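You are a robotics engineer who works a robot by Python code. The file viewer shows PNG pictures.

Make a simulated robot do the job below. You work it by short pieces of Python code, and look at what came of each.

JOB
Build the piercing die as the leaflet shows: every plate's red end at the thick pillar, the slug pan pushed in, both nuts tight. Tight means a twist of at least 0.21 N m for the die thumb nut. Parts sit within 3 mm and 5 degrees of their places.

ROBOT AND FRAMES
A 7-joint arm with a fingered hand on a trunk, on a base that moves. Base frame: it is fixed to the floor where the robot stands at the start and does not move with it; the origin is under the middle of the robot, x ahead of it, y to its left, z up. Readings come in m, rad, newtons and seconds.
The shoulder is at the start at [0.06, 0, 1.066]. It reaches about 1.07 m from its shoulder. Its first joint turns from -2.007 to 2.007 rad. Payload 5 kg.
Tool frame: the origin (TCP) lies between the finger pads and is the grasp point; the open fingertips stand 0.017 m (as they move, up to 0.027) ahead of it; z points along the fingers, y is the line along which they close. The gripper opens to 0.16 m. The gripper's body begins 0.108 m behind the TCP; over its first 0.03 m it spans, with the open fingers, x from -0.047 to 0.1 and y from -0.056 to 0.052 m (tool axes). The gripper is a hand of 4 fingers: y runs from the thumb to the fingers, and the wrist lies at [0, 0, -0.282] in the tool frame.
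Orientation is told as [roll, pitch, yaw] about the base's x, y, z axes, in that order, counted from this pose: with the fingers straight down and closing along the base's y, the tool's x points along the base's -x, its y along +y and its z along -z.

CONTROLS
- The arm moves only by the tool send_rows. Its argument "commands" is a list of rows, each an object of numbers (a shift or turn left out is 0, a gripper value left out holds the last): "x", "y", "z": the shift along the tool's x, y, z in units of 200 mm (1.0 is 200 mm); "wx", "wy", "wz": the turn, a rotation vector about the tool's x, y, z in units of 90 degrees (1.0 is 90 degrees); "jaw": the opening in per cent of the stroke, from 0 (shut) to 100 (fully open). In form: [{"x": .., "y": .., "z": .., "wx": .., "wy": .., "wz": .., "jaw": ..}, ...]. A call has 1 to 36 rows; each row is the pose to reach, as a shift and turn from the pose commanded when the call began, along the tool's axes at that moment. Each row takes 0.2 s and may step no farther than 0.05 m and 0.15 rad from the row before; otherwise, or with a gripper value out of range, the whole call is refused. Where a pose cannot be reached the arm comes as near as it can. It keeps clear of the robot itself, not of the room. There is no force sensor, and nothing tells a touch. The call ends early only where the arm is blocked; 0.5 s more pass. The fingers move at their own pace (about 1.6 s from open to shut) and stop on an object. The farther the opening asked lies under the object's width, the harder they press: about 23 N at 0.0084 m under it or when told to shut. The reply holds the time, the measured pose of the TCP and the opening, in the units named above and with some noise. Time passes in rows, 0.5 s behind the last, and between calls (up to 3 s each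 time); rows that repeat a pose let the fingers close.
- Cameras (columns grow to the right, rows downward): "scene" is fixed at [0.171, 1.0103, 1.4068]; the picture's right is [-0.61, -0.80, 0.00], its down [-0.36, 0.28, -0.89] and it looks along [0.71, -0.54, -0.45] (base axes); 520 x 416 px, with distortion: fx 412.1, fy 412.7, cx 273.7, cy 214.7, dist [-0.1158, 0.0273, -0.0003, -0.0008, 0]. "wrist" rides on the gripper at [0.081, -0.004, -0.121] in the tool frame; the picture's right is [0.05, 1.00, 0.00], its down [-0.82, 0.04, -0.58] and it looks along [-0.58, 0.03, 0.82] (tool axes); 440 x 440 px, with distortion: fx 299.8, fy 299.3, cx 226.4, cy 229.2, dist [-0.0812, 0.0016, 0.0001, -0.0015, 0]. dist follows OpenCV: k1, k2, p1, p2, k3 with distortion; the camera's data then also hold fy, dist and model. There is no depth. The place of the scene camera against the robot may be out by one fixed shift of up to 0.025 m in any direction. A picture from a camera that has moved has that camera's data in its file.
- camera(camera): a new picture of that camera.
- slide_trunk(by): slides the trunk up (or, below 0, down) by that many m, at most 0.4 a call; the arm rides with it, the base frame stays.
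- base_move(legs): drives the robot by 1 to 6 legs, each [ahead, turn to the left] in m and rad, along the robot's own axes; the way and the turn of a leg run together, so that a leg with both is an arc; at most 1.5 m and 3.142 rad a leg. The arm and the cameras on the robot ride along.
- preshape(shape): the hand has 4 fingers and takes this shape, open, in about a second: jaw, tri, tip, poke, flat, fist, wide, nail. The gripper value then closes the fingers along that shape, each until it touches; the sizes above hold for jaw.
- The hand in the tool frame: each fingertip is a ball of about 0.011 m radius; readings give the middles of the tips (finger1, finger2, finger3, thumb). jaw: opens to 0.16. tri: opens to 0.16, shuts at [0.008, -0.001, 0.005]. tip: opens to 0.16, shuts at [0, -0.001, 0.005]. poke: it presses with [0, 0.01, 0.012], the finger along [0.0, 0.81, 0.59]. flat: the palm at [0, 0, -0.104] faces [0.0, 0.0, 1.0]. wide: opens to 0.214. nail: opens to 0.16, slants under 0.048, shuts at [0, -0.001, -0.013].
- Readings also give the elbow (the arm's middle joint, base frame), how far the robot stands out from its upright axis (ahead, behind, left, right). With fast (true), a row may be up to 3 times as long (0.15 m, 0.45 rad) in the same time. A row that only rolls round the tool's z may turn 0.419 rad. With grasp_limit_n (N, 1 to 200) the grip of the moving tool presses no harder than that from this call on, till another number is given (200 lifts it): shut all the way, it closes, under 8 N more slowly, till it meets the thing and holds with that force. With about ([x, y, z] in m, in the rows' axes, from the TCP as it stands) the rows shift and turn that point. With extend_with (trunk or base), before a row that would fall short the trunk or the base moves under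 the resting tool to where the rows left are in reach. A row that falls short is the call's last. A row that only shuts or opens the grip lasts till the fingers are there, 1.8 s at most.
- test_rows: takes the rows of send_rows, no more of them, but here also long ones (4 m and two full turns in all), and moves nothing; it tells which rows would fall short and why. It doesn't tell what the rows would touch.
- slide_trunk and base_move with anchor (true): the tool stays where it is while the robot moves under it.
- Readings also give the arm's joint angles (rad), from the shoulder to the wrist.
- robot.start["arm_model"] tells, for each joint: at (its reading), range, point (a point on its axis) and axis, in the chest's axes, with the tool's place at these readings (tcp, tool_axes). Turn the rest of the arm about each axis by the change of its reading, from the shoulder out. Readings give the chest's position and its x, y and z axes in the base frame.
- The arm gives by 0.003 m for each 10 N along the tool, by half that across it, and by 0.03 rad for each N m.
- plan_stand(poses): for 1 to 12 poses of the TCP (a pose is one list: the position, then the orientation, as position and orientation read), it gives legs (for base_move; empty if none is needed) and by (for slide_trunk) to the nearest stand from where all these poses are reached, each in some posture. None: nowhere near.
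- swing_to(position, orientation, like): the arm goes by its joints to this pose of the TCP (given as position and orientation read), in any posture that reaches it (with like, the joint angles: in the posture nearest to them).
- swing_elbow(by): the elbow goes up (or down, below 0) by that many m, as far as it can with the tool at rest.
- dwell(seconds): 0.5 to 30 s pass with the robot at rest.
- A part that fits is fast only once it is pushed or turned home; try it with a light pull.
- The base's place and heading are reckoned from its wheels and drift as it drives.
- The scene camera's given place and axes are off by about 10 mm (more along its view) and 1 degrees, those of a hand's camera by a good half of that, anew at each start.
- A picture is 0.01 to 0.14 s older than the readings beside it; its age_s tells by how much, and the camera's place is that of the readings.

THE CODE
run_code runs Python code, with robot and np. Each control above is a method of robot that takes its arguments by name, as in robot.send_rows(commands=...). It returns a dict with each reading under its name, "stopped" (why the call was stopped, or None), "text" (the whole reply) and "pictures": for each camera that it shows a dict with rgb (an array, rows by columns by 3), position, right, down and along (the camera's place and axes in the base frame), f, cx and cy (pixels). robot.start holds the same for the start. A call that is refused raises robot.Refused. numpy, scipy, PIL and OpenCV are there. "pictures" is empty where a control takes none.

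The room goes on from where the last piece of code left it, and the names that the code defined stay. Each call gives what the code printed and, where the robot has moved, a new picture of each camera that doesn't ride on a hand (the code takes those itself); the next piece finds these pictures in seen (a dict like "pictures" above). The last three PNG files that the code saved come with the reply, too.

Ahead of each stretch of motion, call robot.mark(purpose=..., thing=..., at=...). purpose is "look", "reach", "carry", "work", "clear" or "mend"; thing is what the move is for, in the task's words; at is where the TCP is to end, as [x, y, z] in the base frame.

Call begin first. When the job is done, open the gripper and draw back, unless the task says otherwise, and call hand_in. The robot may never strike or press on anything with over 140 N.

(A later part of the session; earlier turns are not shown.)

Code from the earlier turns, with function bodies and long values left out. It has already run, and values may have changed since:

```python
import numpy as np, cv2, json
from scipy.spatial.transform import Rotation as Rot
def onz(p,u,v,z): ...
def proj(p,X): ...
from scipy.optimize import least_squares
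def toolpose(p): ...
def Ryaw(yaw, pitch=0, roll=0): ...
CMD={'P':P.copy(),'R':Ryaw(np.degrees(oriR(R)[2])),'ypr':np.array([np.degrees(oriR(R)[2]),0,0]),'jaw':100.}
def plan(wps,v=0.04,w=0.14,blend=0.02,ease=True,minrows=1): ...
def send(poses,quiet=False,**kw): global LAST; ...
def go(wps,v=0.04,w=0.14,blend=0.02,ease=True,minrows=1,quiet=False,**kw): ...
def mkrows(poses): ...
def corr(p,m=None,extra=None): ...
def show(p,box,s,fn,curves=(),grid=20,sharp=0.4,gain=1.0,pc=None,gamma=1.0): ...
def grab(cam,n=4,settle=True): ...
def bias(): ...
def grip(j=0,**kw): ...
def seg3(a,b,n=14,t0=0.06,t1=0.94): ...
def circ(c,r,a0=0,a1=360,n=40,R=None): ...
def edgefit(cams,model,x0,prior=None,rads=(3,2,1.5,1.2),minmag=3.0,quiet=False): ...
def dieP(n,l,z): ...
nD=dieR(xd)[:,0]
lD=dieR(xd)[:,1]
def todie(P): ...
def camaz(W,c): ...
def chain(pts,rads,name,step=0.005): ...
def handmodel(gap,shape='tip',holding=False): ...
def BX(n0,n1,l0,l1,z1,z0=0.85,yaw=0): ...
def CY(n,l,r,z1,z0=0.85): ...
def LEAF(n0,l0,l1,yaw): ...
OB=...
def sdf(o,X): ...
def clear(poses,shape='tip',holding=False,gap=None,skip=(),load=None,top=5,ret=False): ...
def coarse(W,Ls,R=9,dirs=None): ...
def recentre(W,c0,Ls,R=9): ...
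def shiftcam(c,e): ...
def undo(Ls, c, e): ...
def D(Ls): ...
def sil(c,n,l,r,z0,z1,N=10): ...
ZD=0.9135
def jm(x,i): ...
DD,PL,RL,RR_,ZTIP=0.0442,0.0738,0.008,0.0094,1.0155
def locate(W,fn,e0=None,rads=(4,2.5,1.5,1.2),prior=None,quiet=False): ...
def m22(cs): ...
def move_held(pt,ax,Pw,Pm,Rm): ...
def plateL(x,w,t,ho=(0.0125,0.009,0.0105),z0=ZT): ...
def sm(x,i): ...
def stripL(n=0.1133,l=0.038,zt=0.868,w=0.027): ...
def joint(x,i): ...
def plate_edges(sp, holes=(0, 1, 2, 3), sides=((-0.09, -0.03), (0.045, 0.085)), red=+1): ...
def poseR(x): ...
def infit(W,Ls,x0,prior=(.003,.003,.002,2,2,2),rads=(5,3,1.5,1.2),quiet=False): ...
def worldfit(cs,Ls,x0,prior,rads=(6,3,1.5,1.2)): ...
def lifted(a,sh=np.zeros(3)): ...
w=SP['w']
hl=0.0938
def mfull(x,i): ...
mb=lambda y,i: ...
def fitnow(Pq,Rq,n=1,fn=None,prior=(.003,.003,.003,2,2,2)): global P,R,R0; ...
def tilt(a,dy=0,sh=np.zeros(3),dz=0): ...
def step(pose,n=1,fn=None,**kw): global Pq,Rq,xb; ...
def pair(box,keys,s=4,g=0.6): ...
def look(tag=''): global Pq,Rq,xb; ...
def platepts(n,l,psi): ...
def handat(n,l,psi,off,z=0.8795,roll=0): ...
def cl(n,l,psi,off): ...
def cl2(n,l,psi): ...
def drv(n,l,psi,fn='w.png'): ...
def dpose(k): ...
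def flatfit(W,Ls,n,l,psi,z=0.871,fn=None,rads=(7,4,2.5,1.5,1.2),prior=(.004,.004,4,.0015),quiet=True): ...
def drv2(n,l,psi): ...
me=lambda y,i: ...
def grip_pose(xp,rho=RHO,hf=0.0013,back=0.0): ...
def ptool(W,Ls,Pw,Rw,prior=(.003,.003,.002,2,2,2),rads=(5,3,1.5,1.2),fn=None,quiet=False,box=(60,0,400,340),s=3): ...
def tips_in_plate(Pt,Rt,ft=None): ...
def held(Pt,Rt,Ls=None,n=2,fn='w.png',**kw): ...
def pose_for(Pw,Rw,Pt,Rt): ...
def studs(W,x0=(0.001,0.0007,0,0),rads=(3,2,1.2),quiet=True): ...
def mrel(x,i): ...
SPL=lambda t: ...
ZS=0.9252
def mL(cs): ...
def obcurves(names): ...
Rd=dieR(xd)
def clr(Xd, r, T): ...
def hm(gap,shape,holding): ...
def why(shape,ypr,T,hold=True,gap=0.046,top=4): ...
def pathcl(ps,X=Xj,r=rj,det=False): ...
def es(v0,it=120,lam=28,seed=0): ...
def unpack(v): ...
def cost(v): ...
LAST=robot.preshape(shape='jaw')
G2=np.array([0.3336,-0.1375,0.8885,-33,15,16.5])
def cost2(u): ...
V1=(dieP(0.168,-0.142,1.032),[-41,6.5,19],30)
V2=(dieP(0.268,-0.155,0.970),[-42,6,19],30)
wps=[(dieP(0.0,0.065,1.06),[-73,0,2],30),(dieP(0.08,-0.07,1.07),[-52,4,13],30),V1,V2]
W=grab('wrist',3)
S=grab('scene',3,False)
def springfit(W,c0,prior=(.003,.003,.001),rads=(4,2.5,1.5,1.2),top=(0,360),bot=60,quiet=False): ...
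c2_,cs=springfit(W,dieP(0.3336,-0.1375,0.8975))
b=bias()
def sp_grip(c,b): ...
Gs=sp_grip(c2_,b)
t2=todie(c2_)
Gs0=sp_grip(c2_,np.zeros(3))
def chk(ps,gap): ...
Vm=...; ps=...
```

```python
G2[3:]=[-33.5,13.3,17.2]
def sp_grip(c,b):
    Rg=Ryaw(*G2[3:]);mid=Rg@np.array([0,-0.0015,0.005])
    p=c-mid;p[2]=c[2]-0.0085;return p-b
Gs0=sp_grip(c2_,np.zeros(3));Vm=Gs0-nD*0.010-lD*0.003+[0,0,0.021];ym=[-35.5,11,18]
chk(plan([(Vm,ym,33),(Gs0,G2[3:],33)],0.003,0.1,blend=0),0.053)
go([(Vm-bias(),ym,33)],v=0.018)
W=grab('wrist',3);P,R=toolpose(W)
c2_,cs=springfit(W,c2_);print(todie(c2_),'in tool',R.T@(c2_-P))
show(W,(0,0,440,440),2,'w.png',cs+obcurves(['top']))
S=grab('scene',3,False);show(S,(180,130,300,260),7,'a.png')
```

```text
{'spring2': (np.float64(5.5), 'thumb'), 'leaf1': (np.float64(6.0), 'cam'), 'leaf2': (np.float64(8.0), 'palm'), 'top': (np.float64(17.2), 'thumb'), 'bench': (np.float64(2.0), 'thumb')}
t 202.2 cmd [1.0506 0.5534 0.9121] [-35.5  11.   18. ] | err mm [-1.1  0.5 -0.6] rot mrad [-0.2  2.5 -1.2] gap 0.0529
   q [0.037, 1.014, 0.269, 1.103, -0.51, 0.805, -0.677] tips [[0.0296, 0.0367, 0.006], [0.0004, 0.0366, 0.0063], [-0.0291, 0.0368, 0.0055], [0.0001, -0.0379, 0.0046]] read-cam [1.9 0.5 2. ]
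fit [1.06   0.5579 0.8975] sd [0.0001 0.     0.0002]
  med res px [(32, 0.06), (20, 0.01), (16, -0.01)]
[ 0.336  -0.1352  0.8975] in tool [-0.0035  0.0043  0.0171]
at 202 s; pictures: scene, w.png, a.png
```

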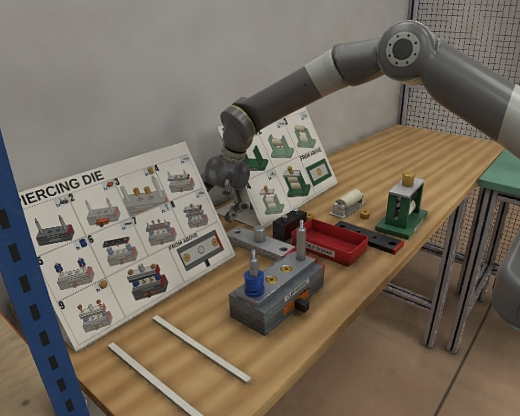

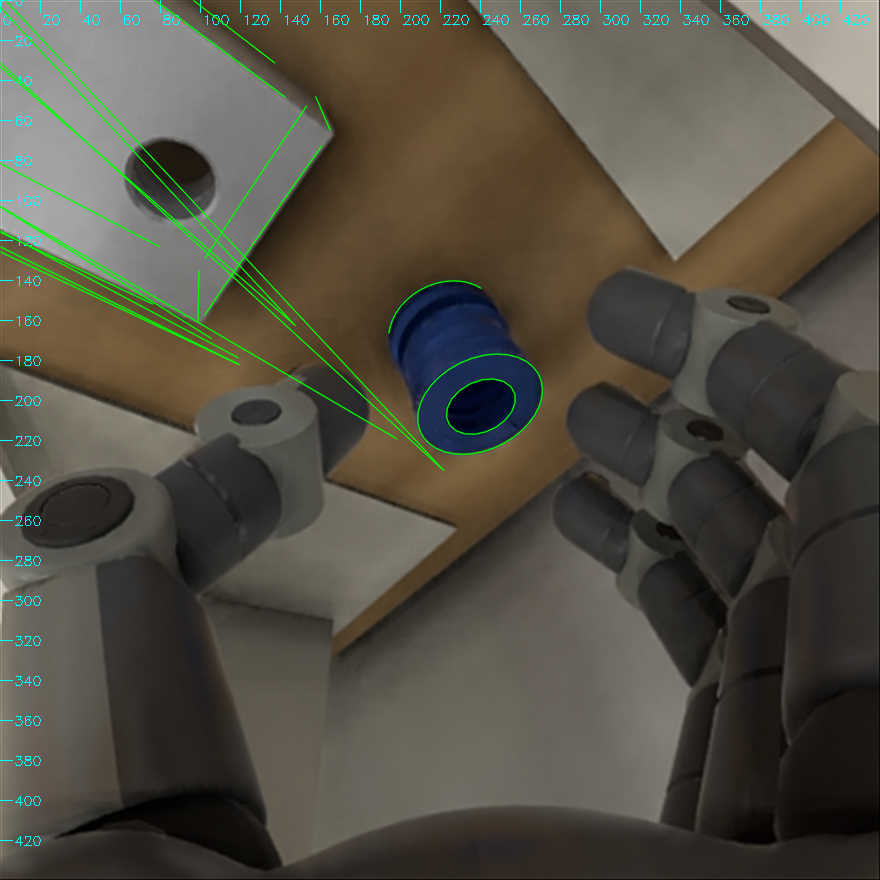

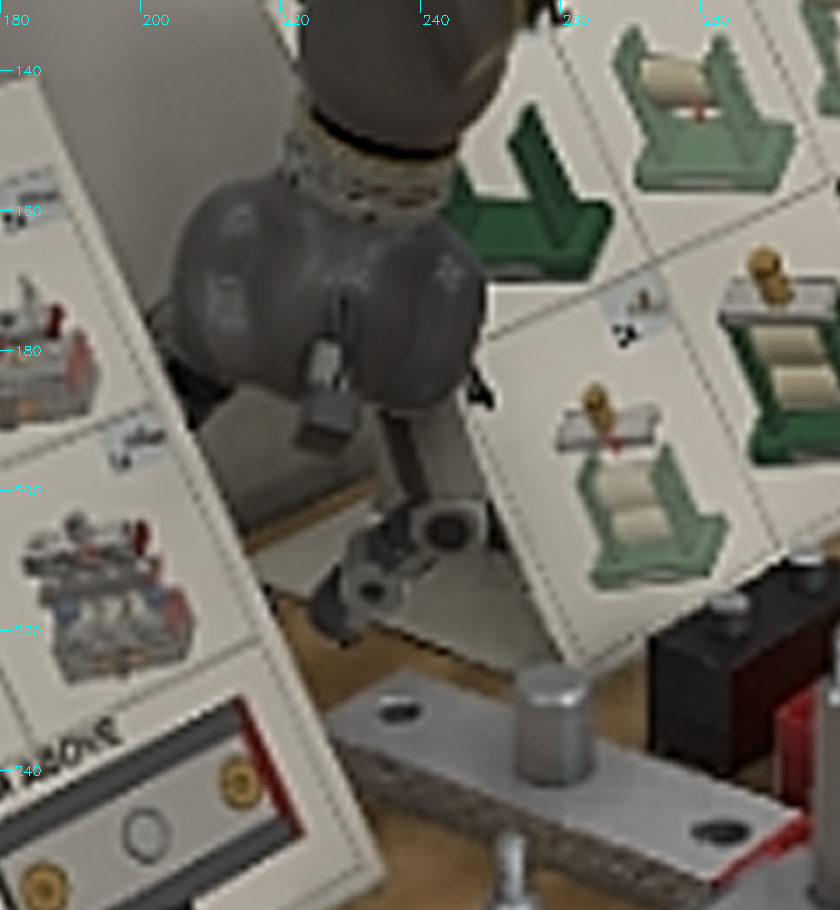

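```python
Gs=sp_grip(c2_,bias())
go([(Gs,G2[3:],33)],v=0.008)
W=grab('wrist',2,False);P,R=toolpose(W)
c2_,cs=springfit(W,c2_)
Rg=R;ft=np.array(LAST['fingertips']);tw=P+ft@R.T;u=Rot.from_euler('z',G2[3],degrees=True).as_matrix()
print('tips rel spring top',np.round((tw-c2_)@u*1e3,1))
show(W,(120,100,360,300),4,'w.png',cs,gamma=0.7)
```

```text
t 203.6 cmd [1.0601 0.5581 0.8896] [-33.5  13.3  17.2] | err mm [-2.8 -2.   0.8] rot mrad [ 0.6  2.8 -0.3] gap 0.0523
   q [0.012, 1.065, 0.248, 1.061, -0.534, 0.782, -0.682] tips [[0.0296, 0.0367, 0.006], [0.0004, 0.0366, 0.0063], [-0.0291, 0.0368, 0.0055], [0.0001, -0.0379, 0.0046]] read-cam [2.4 0.6 0.2]
fit [1.059 0.557 0.898] sd [0.0001 0.     0.0001]
  med res px [(32, 0.09), (20, -0.1), (16, -0.02)]
tips rel spring top [[-30.9  35.1  -9.4]
 [ -2.4  35.1  -3.1]
 [ 26.1  35.1   4.4]
 [  2.5 -36.6 -22.8]]
at 204 s; pictures: scene, w.png
```

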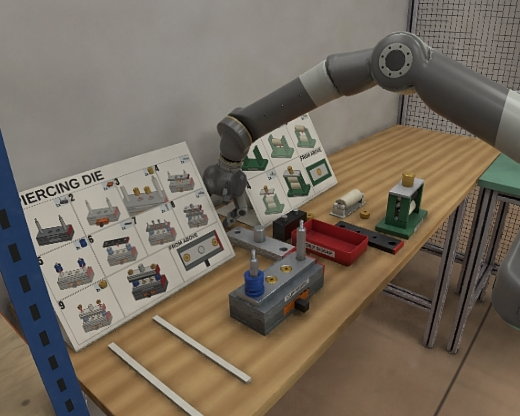

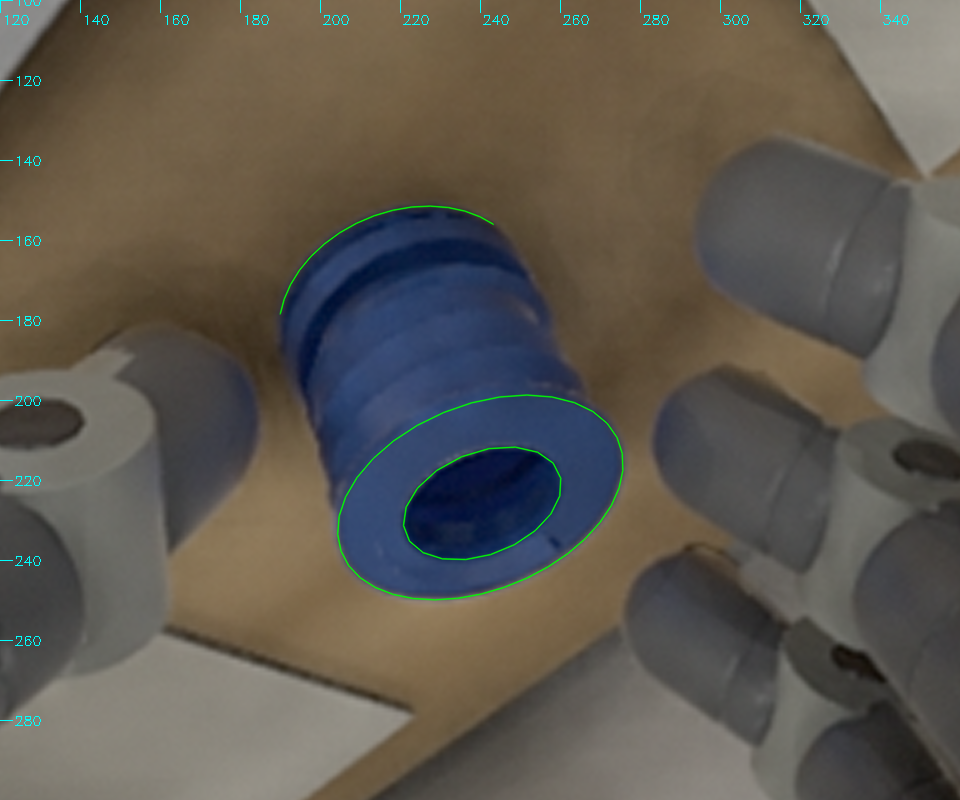

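```python
grip(0)
W=grab('wrist',2,False);P,R=toolpose(W)
def cylfit(W,c0,R0_,r,h,rh,prior=(.003,.003,.002,5,5),rads=(5,3,1.5,1.2),arcs=((-170,170),),bot=55,quiet=False):
    """c0: top centre (world), R0_: frame with z along the axis (up), x toward the camera"""
    def m(x,i):
        Ro=R0_@Rot.from_euler('xy',x[3:5],degrees=True).as_matrix();c=c0+x[:3]
        Ls=[circ(c,r,a,b,24,Ro) for a,b in arcs]+[circ(c-Ro[:,2]*h,r,-bot,bot,18,Ro)]
        if rh: Ls.append(circ(c,rh,0,360,20,Ro))
        return Ls
    x=edgefit([corr(W)],m,np.zeros(5),prior=prior,rads=rads,quiet=quiet)
    return c0+x[:3],R0_@Rot.from_euler('xy',x[3:5],degrees=True).as_matrix(),m(x,0)
Rs=Rot.from_euler('z',camaz(W,c2_),degrees=True).as_matrix()
c3,Rs,cs=cylfit(W,c2_,Rs,0.0182,0.0372,0.0101)
print(todie(c3),Rs[:,2]@Rd,'in tool',R.T@(c3-P),R.T@Rs[:,2])
show(W,(120,100,360,300),4,'w.png',cs,gamma=0.7)
```

```text
t 204.9 cmd [1.0601 0.5581 0.8896] [-33.5  13.3  17.2] | err mm [-1.3 -0.5 -0.2] rot mrad [ 4.7  3.4 -1.2] gap 0.0344
   q [0.01, 1.066, 0.248, 1.061, -0.532, 0.78, -0.681] tips [[0.0302, 0.0229, 0.0058], [-0.0002, 0.0304, 0.007], [-0.0303, 0.023, 0.0059], [-0.0007, -0.0332, 0.0043]] read-cam [ 0.6 -1.1  0.7]
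fit [ 0.0017  0.001  -0.0001 -0.2704 -0.2555] sd [0.0002 0.0001 0.0001 0.2135 0.1633]
  med res px [(22, 0.06), (18, -0.03), (20, -0.07)]
[ 0.3367 -0.1353  0.8979] [ 0.0019 -0.0062  1.    ] in tool [-0.0033  0.0038 -0.0072] [-0.2305  0.2871 -0.9297]
at 205 s; pictures: scene, w.png
```

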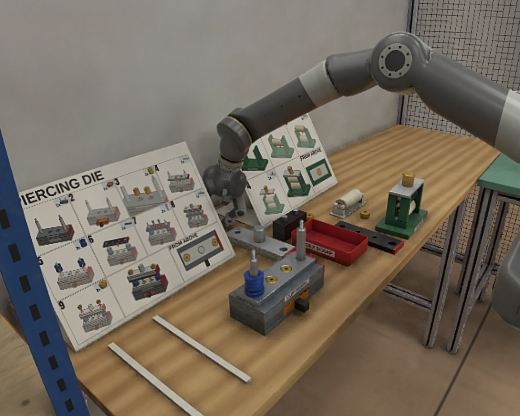

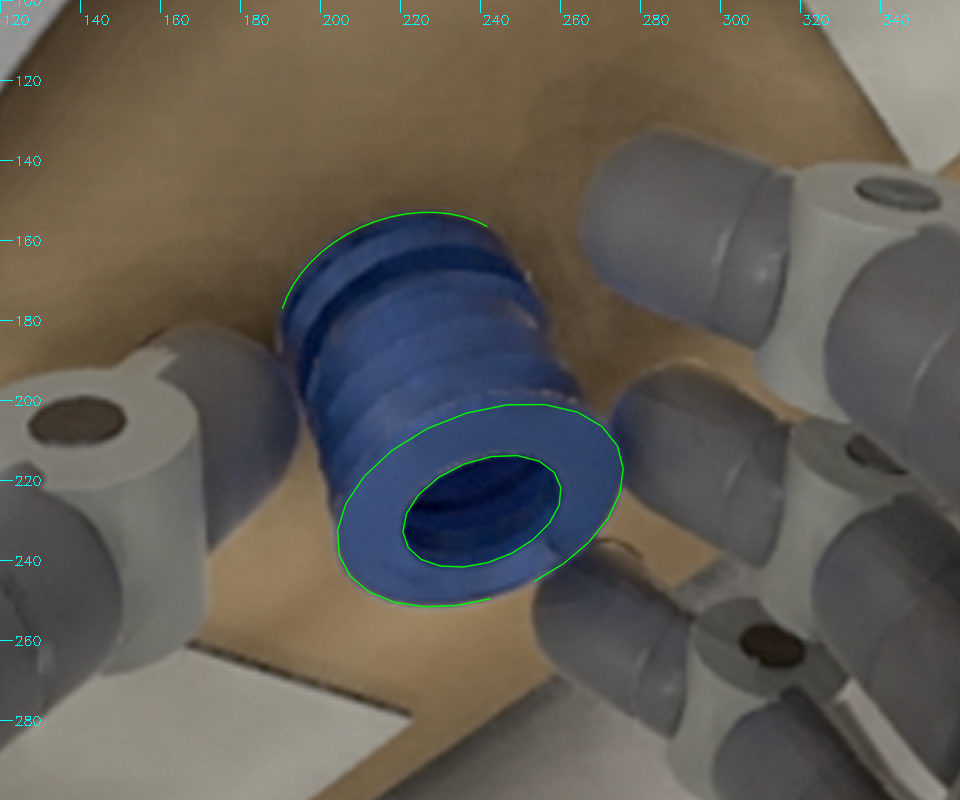

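```python
Pa=CMD['P']+[0,0,0.0025]
send([(Pa,CMD['ypr'].copy(),0)]*3)
W=grab('wrist',2,False);P,R=toolpose(W)
c3,Rs,cs=cylfit(W,c3,Rs,0.0182,0.0372,0.0101)
print(todie(c3),Rs[:,2]@Rd,'in tool',R.T@(c3-P),R.T@Rs[:,2])
show(W,(120,100,360,300),4,'w.png',cs,gamma=0.7)
```

```text
t 206.0 cmd [1.0601 0.5581 0.8921] [-33.5  13.3  17.2] | err mm [-0.3 -0.2 -1. ] rot mrad [ 1.7  2.  -0. ] gap 0.0241
   q [0.012, 1.063, 0.248, 1.061, -0.532, 0.785, -0.682] tips [[0.0295, 0.0079, 0.0058], [-0.0001, 0.0301, 0.0061], [-0.0308, 0.0074, 0.0068], [-0.0004, -0.0305, 0.0044]] read-cam [-0.  -0.3  2.5]
fit [ 0.0007  0.0004 -0.0009  0.2876  0.2284] sd [0.0002 0.0001 0.0002 0.263  0.1723]
  med res px [(20, 0.1), (15, 0.01), (20, -0.11)]
[ 0.3375 -0.1351  0.897 ] [0.0006 0.0001 1.    ] in tool [-0.0024  0.003  -0.0048] [-0.2278  0.2887 -0.9299]
at 206 s; pictures: scene, w.png
```

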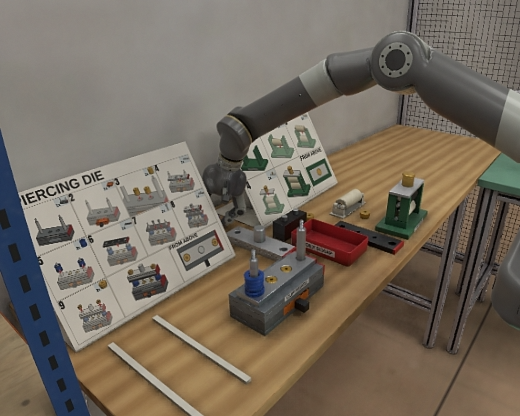

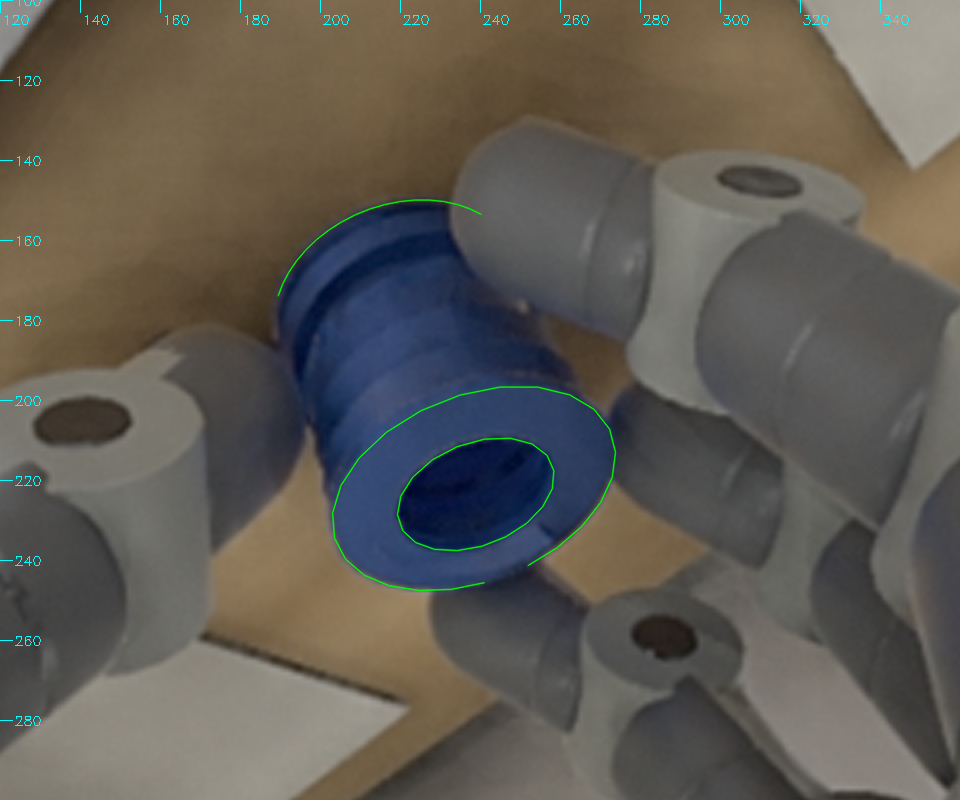

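```python
spT=R.T@(c3-P);spR=R.T@Rs
def heldcyl(spT,spR,r=0.0182,h=0.0372,rh=0.0101,n=2,fn='w.png',box=(120,100,360,300),s=4,**kw):
    W=grab('wrist',n,False);P,R=toolpose(W)
    c,Rs,cs=cylfit(W,P+R@spT,R@spR,r,h,rh,**kw)
    print('top',np.round(todie(c),4),'axis deg',np.round(np.degrees(Rs[:,2]@Rd)[:2],1),'in tool',np.round(R.T@(c-P),4),np.round(R.T@Rs[:,2],3))
    if fn: show(W,box,s,fn,cs,gamma=0.7)
    return W,R.T@(c-P),R.T@Rs
robot.mark(purpose='carry',thing='second spring',at=dieP(0,-PL,0.955).tolist())
c0=CMD['P'].copy()
send([(c0+[0,0,0.003]-nD*0.001,CMD['ypr'].copy(),0),(c0+[0,0,0.007]-nD*0.004-lD*0.001,CMD['ypr'].copy(),0)])
W,spT,spR=heldcyl(spT,spR,quiet=True)
```

```text
t 206.9 cmd [1.0565 0.5561 0.8991] [-33.5  13.3  17.2] | err mm [ 0.5  0.5 -2.2] rot mrad [ 1.7  2.9 -2.8] gap 0.0172
   q [0.016, 1.047, 0.25, 1.073, -0.532, 0.789, -0.686] tips [[0.0303, -0.0028, 0.0023], [-0.0007, 0.0317, 0.0065], [-0.0296, -0.0034, 0.0022], [0.0003, -0.0233, 0.0025]] read-cam [ 1.5 -0.9  1. ]
top [ 0.3339 -0.1346  0.9045] axis deg [ 0.2 -1.6] in tool [-0.0016  0.0038 -0.0066] [-0.249  0.27  -0.93 ]
at 207 s; pictures: scene, w.png
```

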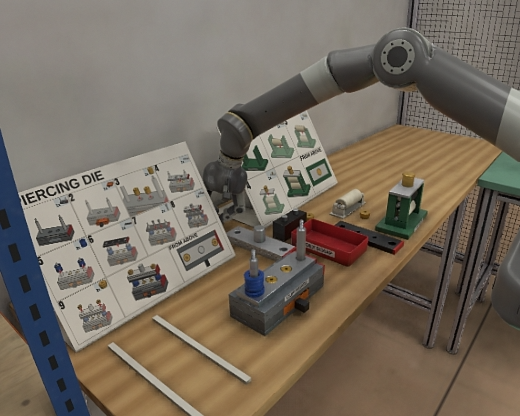

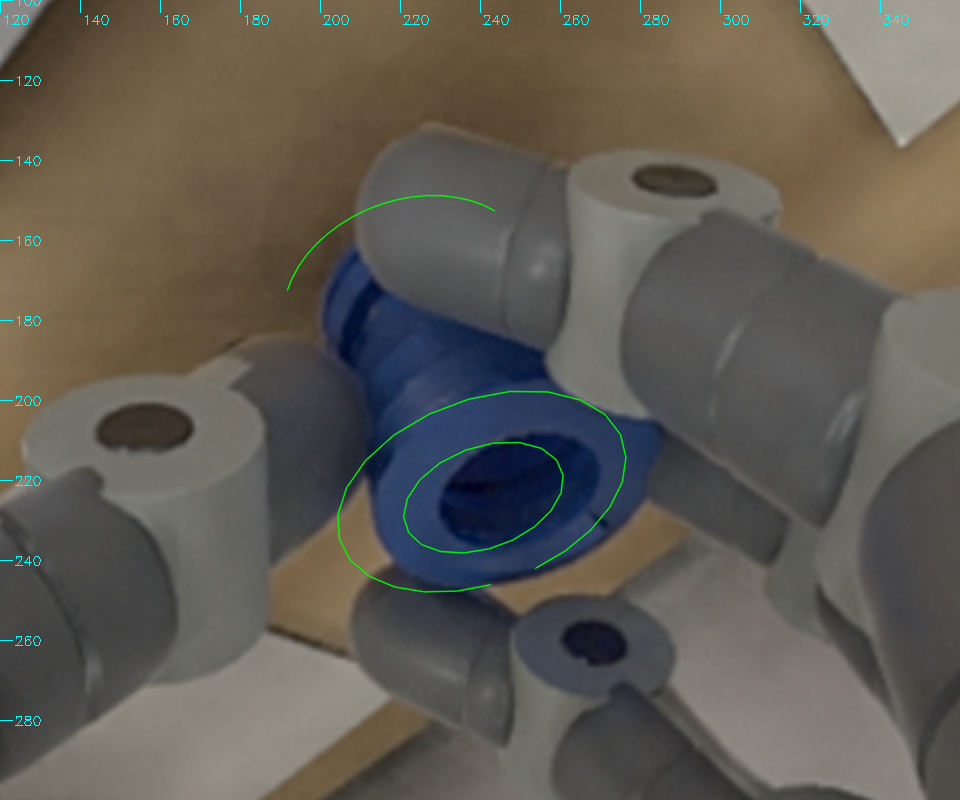

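```python
pc=corr(W);P,R=toolpose(W)
cg=onz(pc,249.5,221.5,0.9035)
Rs0=Rot.from_euler('z',camaz(W,cg),degrees=True).as_matrix()
W,spT,spR=heldcyl(R.T@(cg-P),R.T@Rs0,n=3,arcs=((-60,-10),(-160,-70),(120,200)),bot=1,prior=(.003,.003,.003,5,5))
```

```text
fit [-0.006   0.0004  0.0056 -2.7318 -1.0296] sd [0.0002 0.0001 0.0001 0.3723 0.1621]
  med res px [(11, -0.18), (15, 0.4), (24, -0.09), (5, -0.09), (16, 0.17)]
top [ 0.3314 -0.1291  0.9091] axis deg [-0.1 -2.9] in tool [ 0.003   0.0071 -0.0116] [-0.262  0.251 -0.932]
at 207 s; pictures: w.png
```

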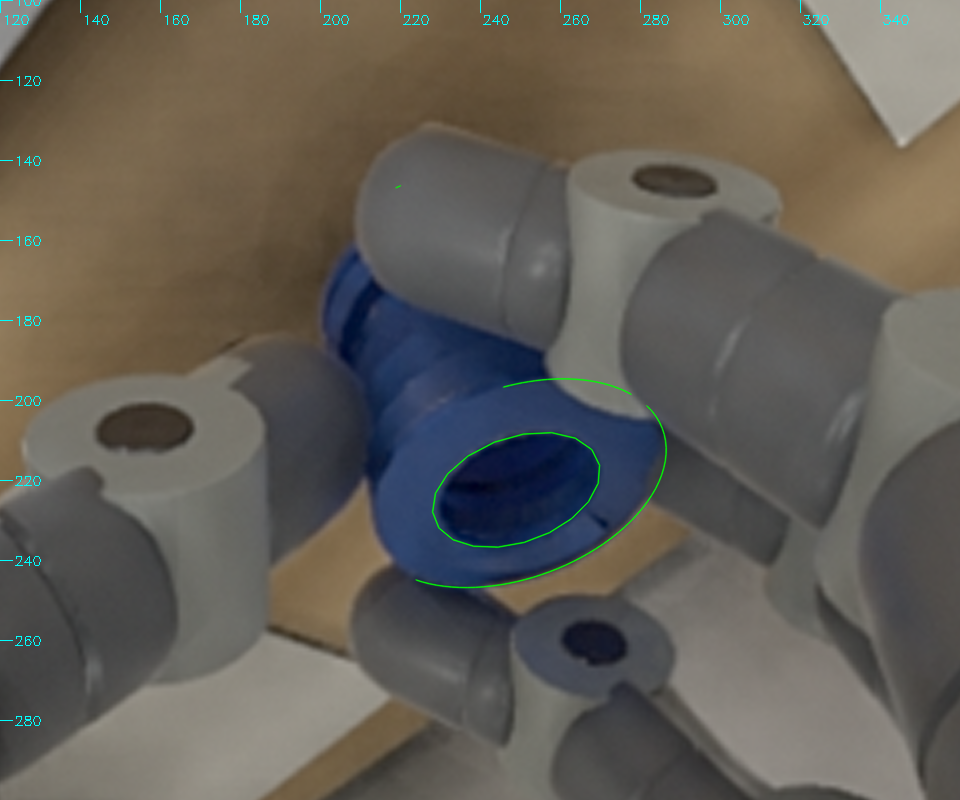

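```python
show(W,(190,150,300,260),9,'a.png',gamma=0.55,grid=10)
```

```text
at 207 s; pictures: a.png
```

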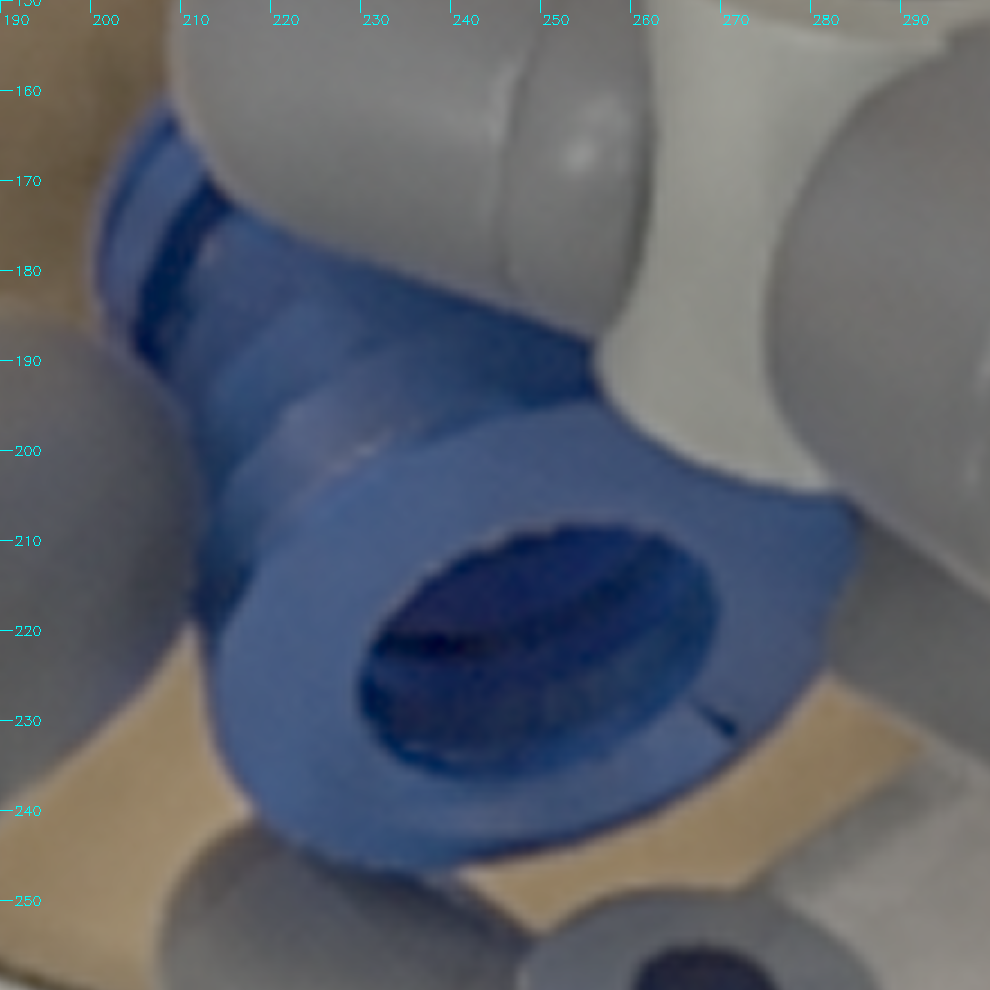

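```python
def ptfit(W,groups,c0,R0_,prior=(.005,.005,.005,6,6)):
    pc=corr(W)
    def m(x):
        Ro=R0_@Rot.from_euler('xy',x[3:5],degrees=True).as_matrix();c=c0+x[:3]
        return [circ(c-Ro[:,2]*dz,r,0,360,400,Ro) for r,dz,_ in groups]
    def f(x):
        out=[]
        for L,(r,dz,pts) in zip(m(x),groups):
            uv=proj(pc,L);cen=uv.mean(0)
            for p in pts:
                i=np.argmin(np.linalg.norm(uv-p,axis=1));t=uv[(i+1)%399]-uv[i-1 if i else 398];nn=np.array([t[1],-t[0]])/np.linalg.norm(t);out.append((p-uv[i])@nn/0.4)
        return np.r_[out,x/np.array(prior)]
    s=least_squares(f,np.zeros(5),x_scale=[.001,.001,.001,1,1],diff_step=None);x=s.x
    print('res',np.round(f(x)[:-5]*0.4,1),'sd',np.sqrt(np.diag(np.linalg.inv(s.jac.T@s.jac))))
    return c0+x[:3],R0_@Rot.from_euler('xy',x[3:5],degrees=True).as_matrix(),m(x)
gr=[(0.0101,0,np.array([(229.5,226),(233,217.5),(243,211),(255,208),(265,210),(269.8,217),(266,228),(255,234.5),(243,236.3),(233,233)])),
    (0.0182,0,np.array([(213.5,227),(217,238.5),(245,245.5),(260,241.5),(272,235),(281,225),(222,208),(240,197.5),(254,194.5)])),
    (0.0182,0.0372,np.array([(200.3,178),(202,170),(207,162.5)]))]
P,R=toolpose(W)
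c3,Rs,cs=ptfit(W,gr,P+R@spT,R@spR);spT=R.T@(c3-P);spR=R.T@Rs
print(todie(c3),np.degrees(Rs[:,2]@Rd)[:2],spT,spR[:,2]);print('tips in spring',np.round((np.array(LAST['fingertips'])-spT)@spR*1e3,1))
show(W,(190,150,300,260),9,'a.png',cs,gamma=0.55,grid=10)
```

```text
res [-0.  -0.   0.7  0.5  0.1 -0.2 -1.  -0.4 -0.   0.   0.5 -0.1  0.5  0.5  0.1  0.5 -1.  -0.5 -0.1 -0.3 -0.2  0.4] sd [0.0004 0.0001 0.0004 0.4078 0.3192]
[ 0.3362 -0.1308  0.9049] [-2.648 -1.709] [-0.0005  0.008  -0.0059] [-0.2186  0.2359 -0.9469]
tips in spring [[ 28.7  -3.8 -17.1]
 [-12.3 -22.9  -6.1]
 [-24.2  21.1  -4. ]
 [  9.4  26.9 -15.6]]
at 207 s; pictures: a.png
```

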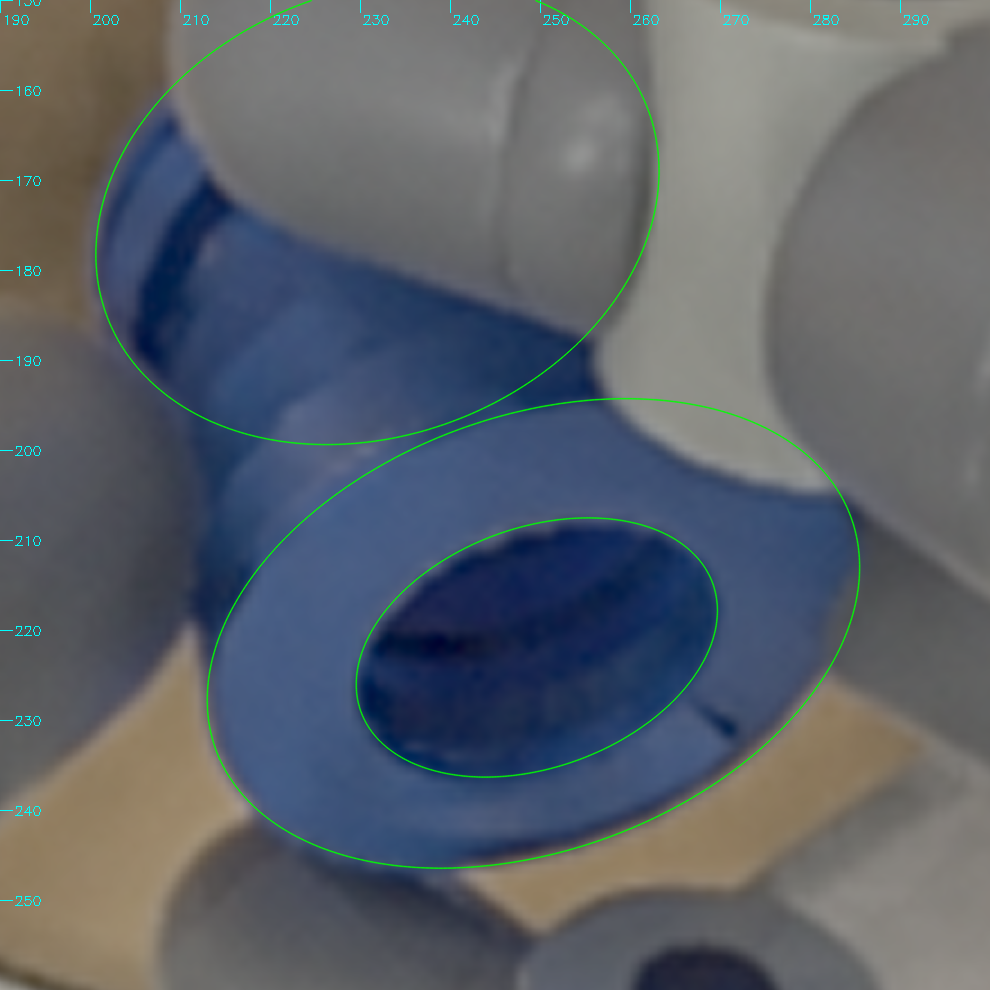

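```python
def upright_pose(spT,spR,top,yaw):
    """tool pose with the held axis vertical, top centre at `top`, hand yaw near `yaw`"""
    a=spR[:,2]
    f=lambda v:(Ryaw(yaw,*v)@a)[:2]
    v=least_squares(f,[0.,0.]).x;R_=Ryaw(yaw,*v)
    return np.array(top)-R_@spT,np.r_[yaw,v]
Pa,ya=upright_pose(spT,spR,dieP(0.0005,-PL+0.0005,1.0155+0.0372+0.009),-50);print(todie(Pa),ya)
load=(np.array([spT-spR[:,2]*z for z in(0.012,0.018,0.024)]),np.full(3,0.02))
wps=[(Vm,ym,0),(V2[0],V2[1],0),(dieP(0.168,-0.142,1.05),[-43,8,18],0),(Pa+nD*0.04+[0,0,0.022],ya,0),(Pa,ya,0)]
ps=plan(wps,0.035,0.14,blend=0.02);clear(ps,'jaw',gap=0.034,load=load,skip=('spring2','bench'));print(robot.test_rows(commands=mkrows(ps))['text'])
Pb,yb=upright_pose(spT,spR,dieP(0,-PL,0.9252+0.0372),-50);clear([(Pb,yb,0)],'jaw',gap=0.034,skip=('spring2',))
```

```text
[-0.0047 -0.0771  1.0541] [-50.      12.6248  13.991 ]
clear: [('pilR', 2, 'load', 13), ('leaf2', 14, 'thumb', 0), ('leaf1', 14, 'palm', 0), ('top', 27, 'thumb', 0), ('base1', 45, 'f1', 0)] rows 14
every row is in reach
fingertips at the last pose, as now bent (base frame): [[0.697, 0.545, 1.045], [0.742, 0.546, 1.055], [0.734, 0.5, 1.058], [0.701, 0.509, 1.047]]
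clear: [('pilR', 2, 'f2', 0), ('strip', 6, 'thumb', 0), ('butR', 13, 'f1', 0), ('die', 17, 'thumb', 0), ('butL', 46, 'f1', 0)] rows 1
at 207 s; pictures: scene
```

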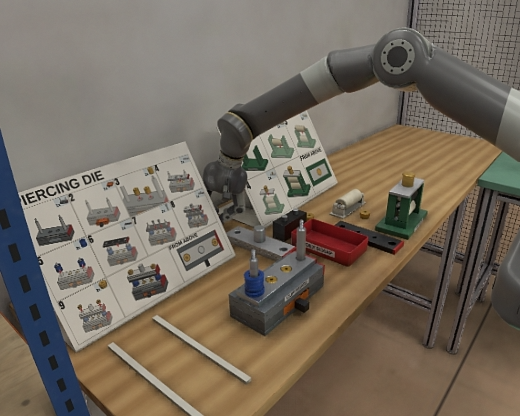

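```python
send(ps)
W=grab('wrist',3);P,R=toolpose(W)
def spcurves(P,R,spT,spR):
    c=P+R@spT;Ro=R@spR;return [circ(c,0.0182,0,360,60,Ro),circ(c,0.0101,0,360,40,Ro),circ(c-Ro[:,2]*0.0372,0.0182,0,360,60,Ro)]
DM2=lambda cs:[seg3([-DD,-0.0997,ZD],[-DD,0.0988,ZD]),seg3([DD,-0.0997,ZD],[DD,0.0988,ZD]),seg3([-DD,-0.0997,ZD],[DD,-0.0997,ZD]),seg3([-w,-hl,ZS],[-w,hl,ZS]),seg3([w,-hl,ZS],[w,hl,ZS]),circ([0,-0.024,ZS],0.0032),circ([0,0.024,ZS],0.0032),circ([0,-PL,ZS],0.0107)]+sil(cs,0,-PL,RR_,0.926,0.994)
show(W,(60,0,340,280),4,'w.png',spcurves(P,R,spT,spR)+D(DM2(corr(W))),gamma=0.7)
S=grab('scene',3,False);show(S,(250,160,340,280),8,'a.png',spcurves(P,R,spT,spR)+D([circ([0,-PL,ZTIP],0.004)]))
```

```text
t 210.2 cmd [0.7159 0.5253 1.0541] [-50.      12.6248  13.991 ] | err mm [ 0.7 -3.4  2.3] rot mrad [1.9 2.  2.7] gap 0.0164
   q [-0.173, 0.133, 0.25, 2.129, -0.585, 0.77, 0.017] tips [[0.0295, -0.0039, 0.0022], [-0.0002, 0.0304, 0.0071], [-0.0293, -0.0037, 0.0016], [0.0003, -0.0233, 0.0025]] read-cam [0.7 0.5 0.8]
at 210 s; pictures: scene, w.png, a.png
```

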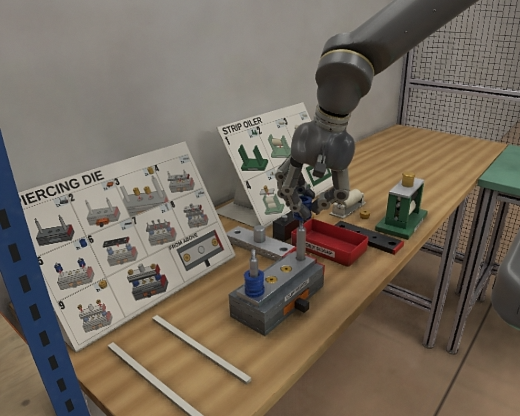

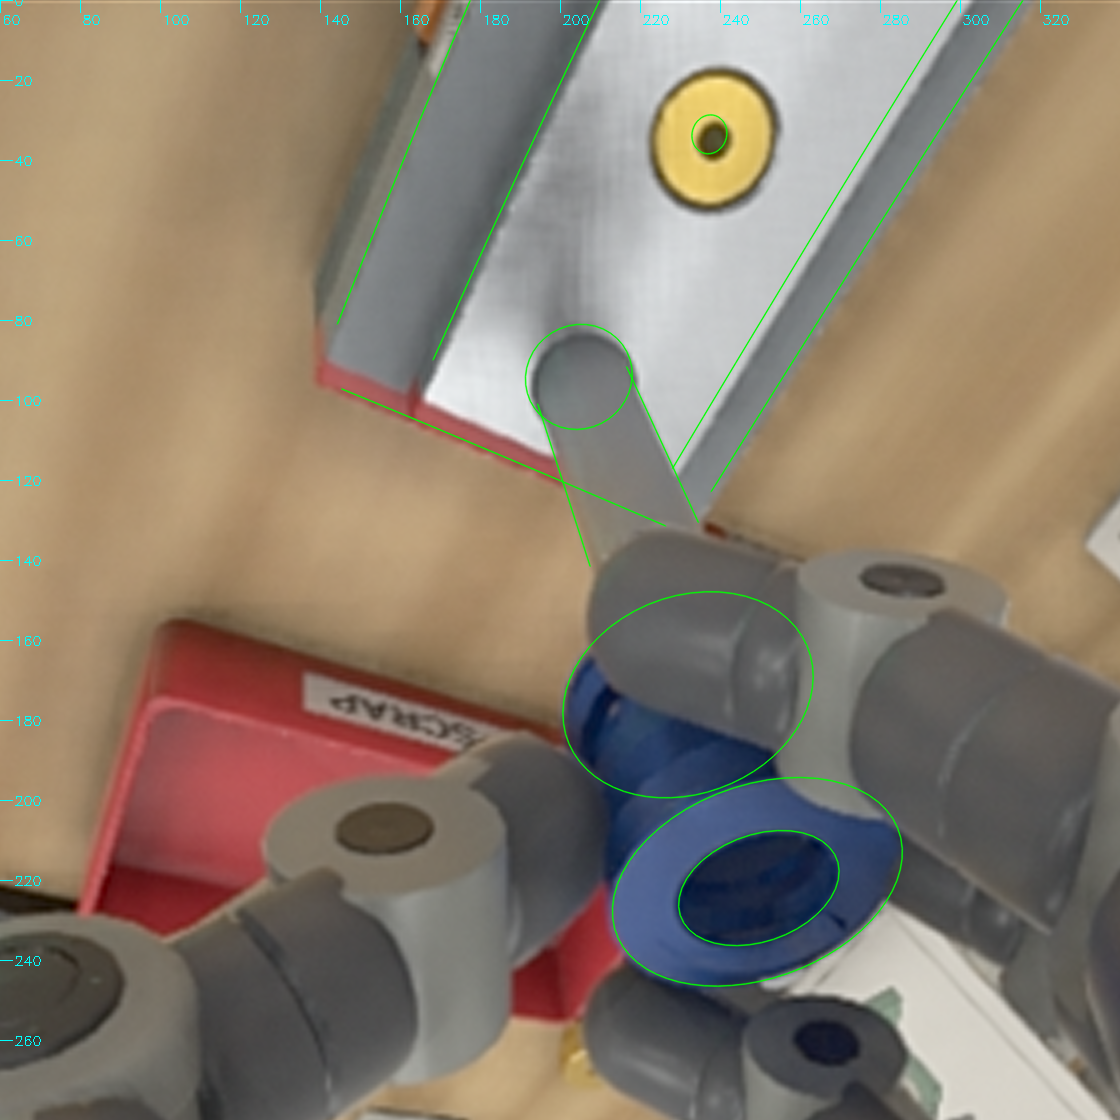

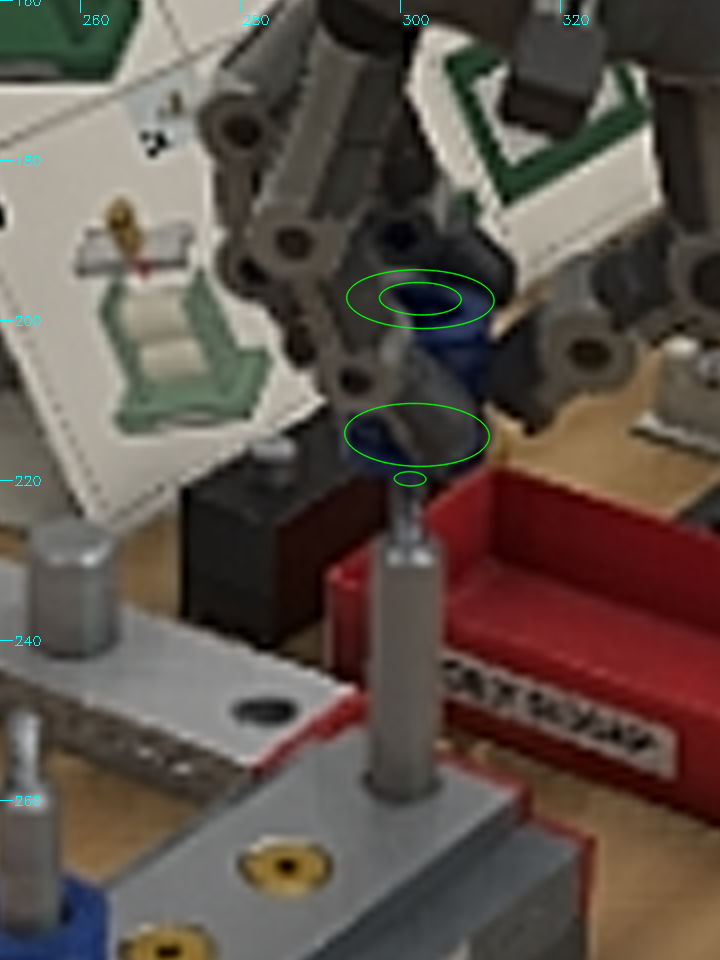

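```python
def mR(cs): return [seg3([-DD,-0.092,ZD],[-DD,-0.03,ZD]),seg3([DD,-0.085,ZD],[DD,0.0,ZD]),seg3([-w+0.0004,-0.088,ZS],[-w+0.0004,-0.02,ZS]),seg3([w+0.0004,-0.085,ZS],[w+0.0004,0.0,ZS]),circ([0,-0.024,ZS],0.0032,n=14),circ([0.0004,-0.024,ZS],0.0116,n=24),circ([0.0002,-PL,ZS],0.0101,10,170,12)]+sil(cs,0,-PL,RR_,0.93,0.975)
Pm,Rm,cs_,cv_=locate(W,mR)
top=todie(Pm+Rm@spT);bot=todie(Pm+Rm@(spT-spR[:,2]*0.0372));print('top',top-[0,-PL,0],'bottom',bot-[0,-PL,0])
show(W,(120,0,330,160),5,'w.png',cv_,gamma=0.8)
```

```text
fit [ 0.0007  0.0019 -0.003  -0.0079  0.0031 -0.0026] sd [0.0006 0.0013 0.0007 0.0051 0.0031 0.0026]
  med res px [(14, 0.04), (14, 0.03), (14, -0.07), (14, -0.06), (14, 0.1), (18, -0.31), (11, -0.3), (10, -0.17), (10, 0.08)]
top [ 0.0005 -0.002   1.0614] bottom [ 0.0003 -0.0022  1.0242]
at 210 s; pictures: w.png
```

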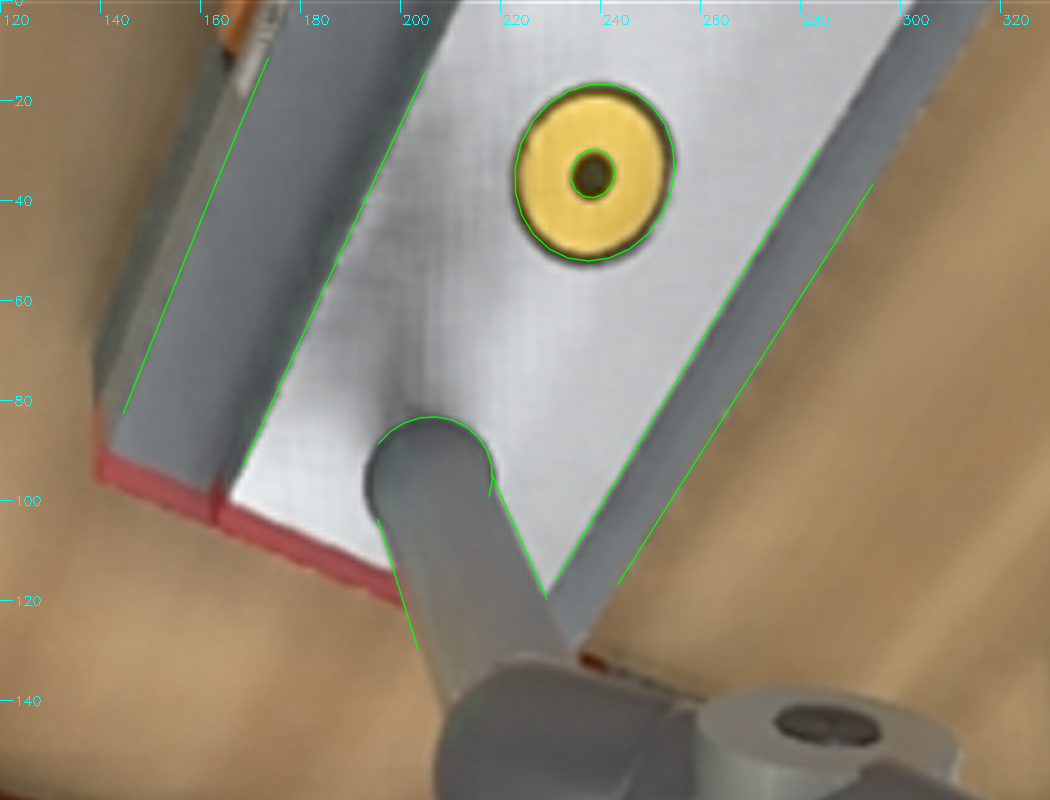

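```python
Pa=CMD['P']-nD*0.0004+lD*0.0018
go([(Pa-[0,0,0.008],None,0),(Pa-[0,0,0.0235],None,0)],v=0.008,blend=0.003)
W=grab('wrist',3)
Pm,Rm,cs_,cv_=locate(W,mR)
top=todie(Pm+Rm@spT);bot=todie(Pm+Rm@(spT-spR[:,2]*0.0372));print('top',top-[0,-PL,0],'bottom',bot-[0,-PL,0])
P,R=toolpose(W);show(W,(120,0,330,260),4,'w.png',cv_+spcurves(P,R,spT,spR),gamma=0.8)
```

```text
t 211.7 cmd [0.7151 0.5269 1.0306] [-50.      12.6248  13.991 ] | err mm [ 0.5  0.2 -0.7] rot mrad [1.9 4.  1.4] gap 0.0115
   q [-0.192, 0.18, 0.243, 2.149, -0.62, 0.709, 0.098] tips [[0.03, -0.0062, 0.0017], [0.0004, 0.0299, 0.006], [-0.0302, -0.0059, 0.0014], [-0.0001, -0.0236, 0.0037]] read-cam [ 0.8 -0.4  0.9]
fit [ 0.0008  0.0021 -0.0017 -0.0139  0.0055 -0.0054] sd [0.0006 0.0019 0.0009 0.0081 0.0034 0.004 ]
  med res px [(14, 0.08), (14, 0.05), (14, -0.08), (14, -0.06), (14, 0.07), (18, -0.25), (11, -0.28), (6, -0.19), (7, -0.05)]
top [0.0005 0.0028 1.0364] bottom [0.0002 0.0024 0.9992]
at 212 s; pictures: scene, w.png
```

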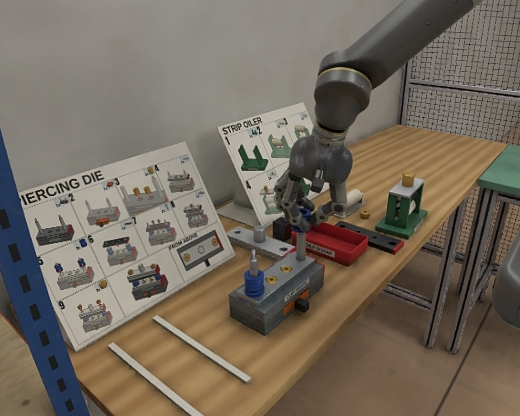

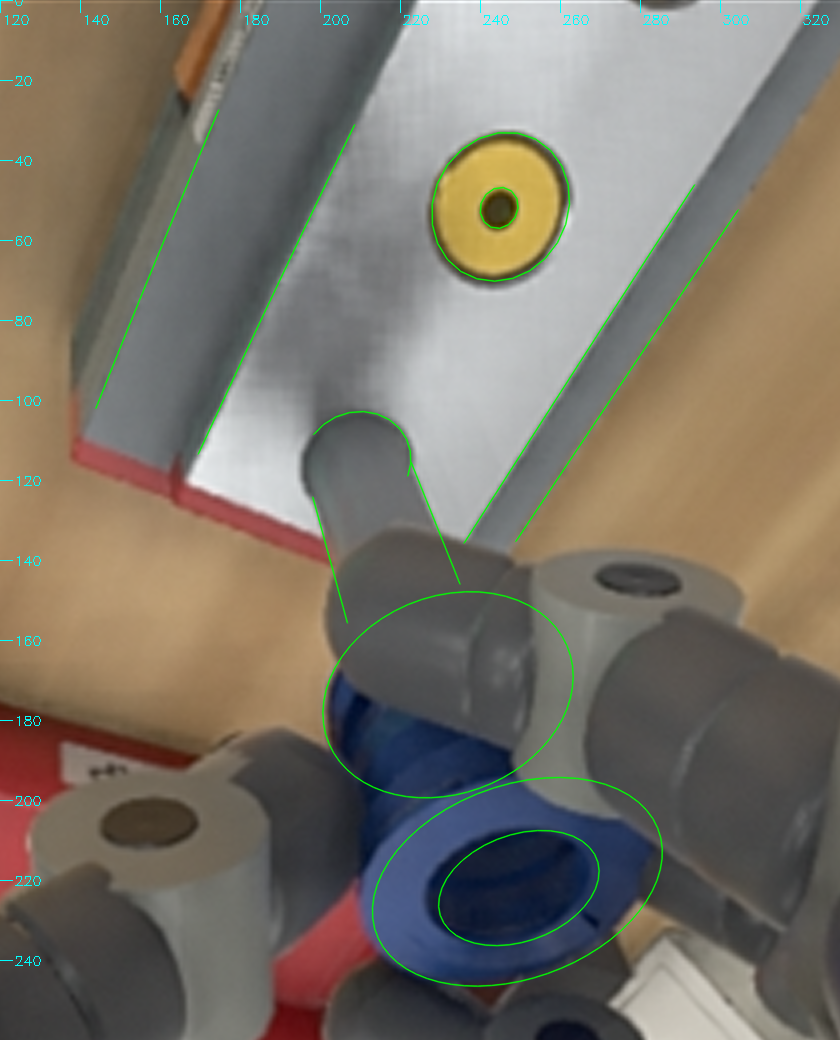

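```python
def mR2(cs): return mR(cs)[:-2]+sil(cs,0,-PL,RR_,0.928,0.945,6)+[seg3([-0.04,-0.0997,ZD],[-0.029,-0.0997,ZD],5)]
Pm,Rm,cs_,cv_=locate(W,mR2,prior=[0.002]*3+[0.002]*3)
P,R=toolpose(W)
c,Rs,cs=cylfit(W,P+R@(spT+[0,-0.0012,0]),R@spR,0.0182,0.0372,0.0101,prior=(.001,.001,.0007,1,1),rads=(2,1.5,1.2),arcs=((20,130),),bot=1)
spT2,spR2=R.T@(c-P),R.T@Rs;print(spT2-spT)
top=todie(Pm+Rm@spT2);bot=todie(Pm+Rm@(spT2-spR2[:,2]*0.0372));print('top',top-[0,-PL,0],'bottom',bot-[0,-PL,0])
show(W,(120,0,330,260),4,'w.png',cv_+cs,gamma=0.8)
```

```text
fit [ 0.0001 -0.0006 -0.0014 -0.0026  0.0036 -0.0007] sd [0.0005 0.0008 0.0006 0.0035 0.0028 0.0017]
  med res px [(14, 0.01), (14, 0.02), (14, -0.01), (14, -0.07), (14, 0.09), (18, -0.16), (11, -0.38), (5, -0.29), (6, -0.1), (5, -0.01)]
fit [-0.0001 -0.0001 -0.0003 -2.459   1.1903] sd [0.0003 0.0002 0.0003 0.341  0.3753]
  med res px [(24, 0.03), None, (20, -0.05)]
[ 0.0001 -0.0014  0.0002]
top [-0.0008  0.0009  1.0355] bottom [0.0006 0.0016 0.9983]
at 212 s; pictures: w.png
```

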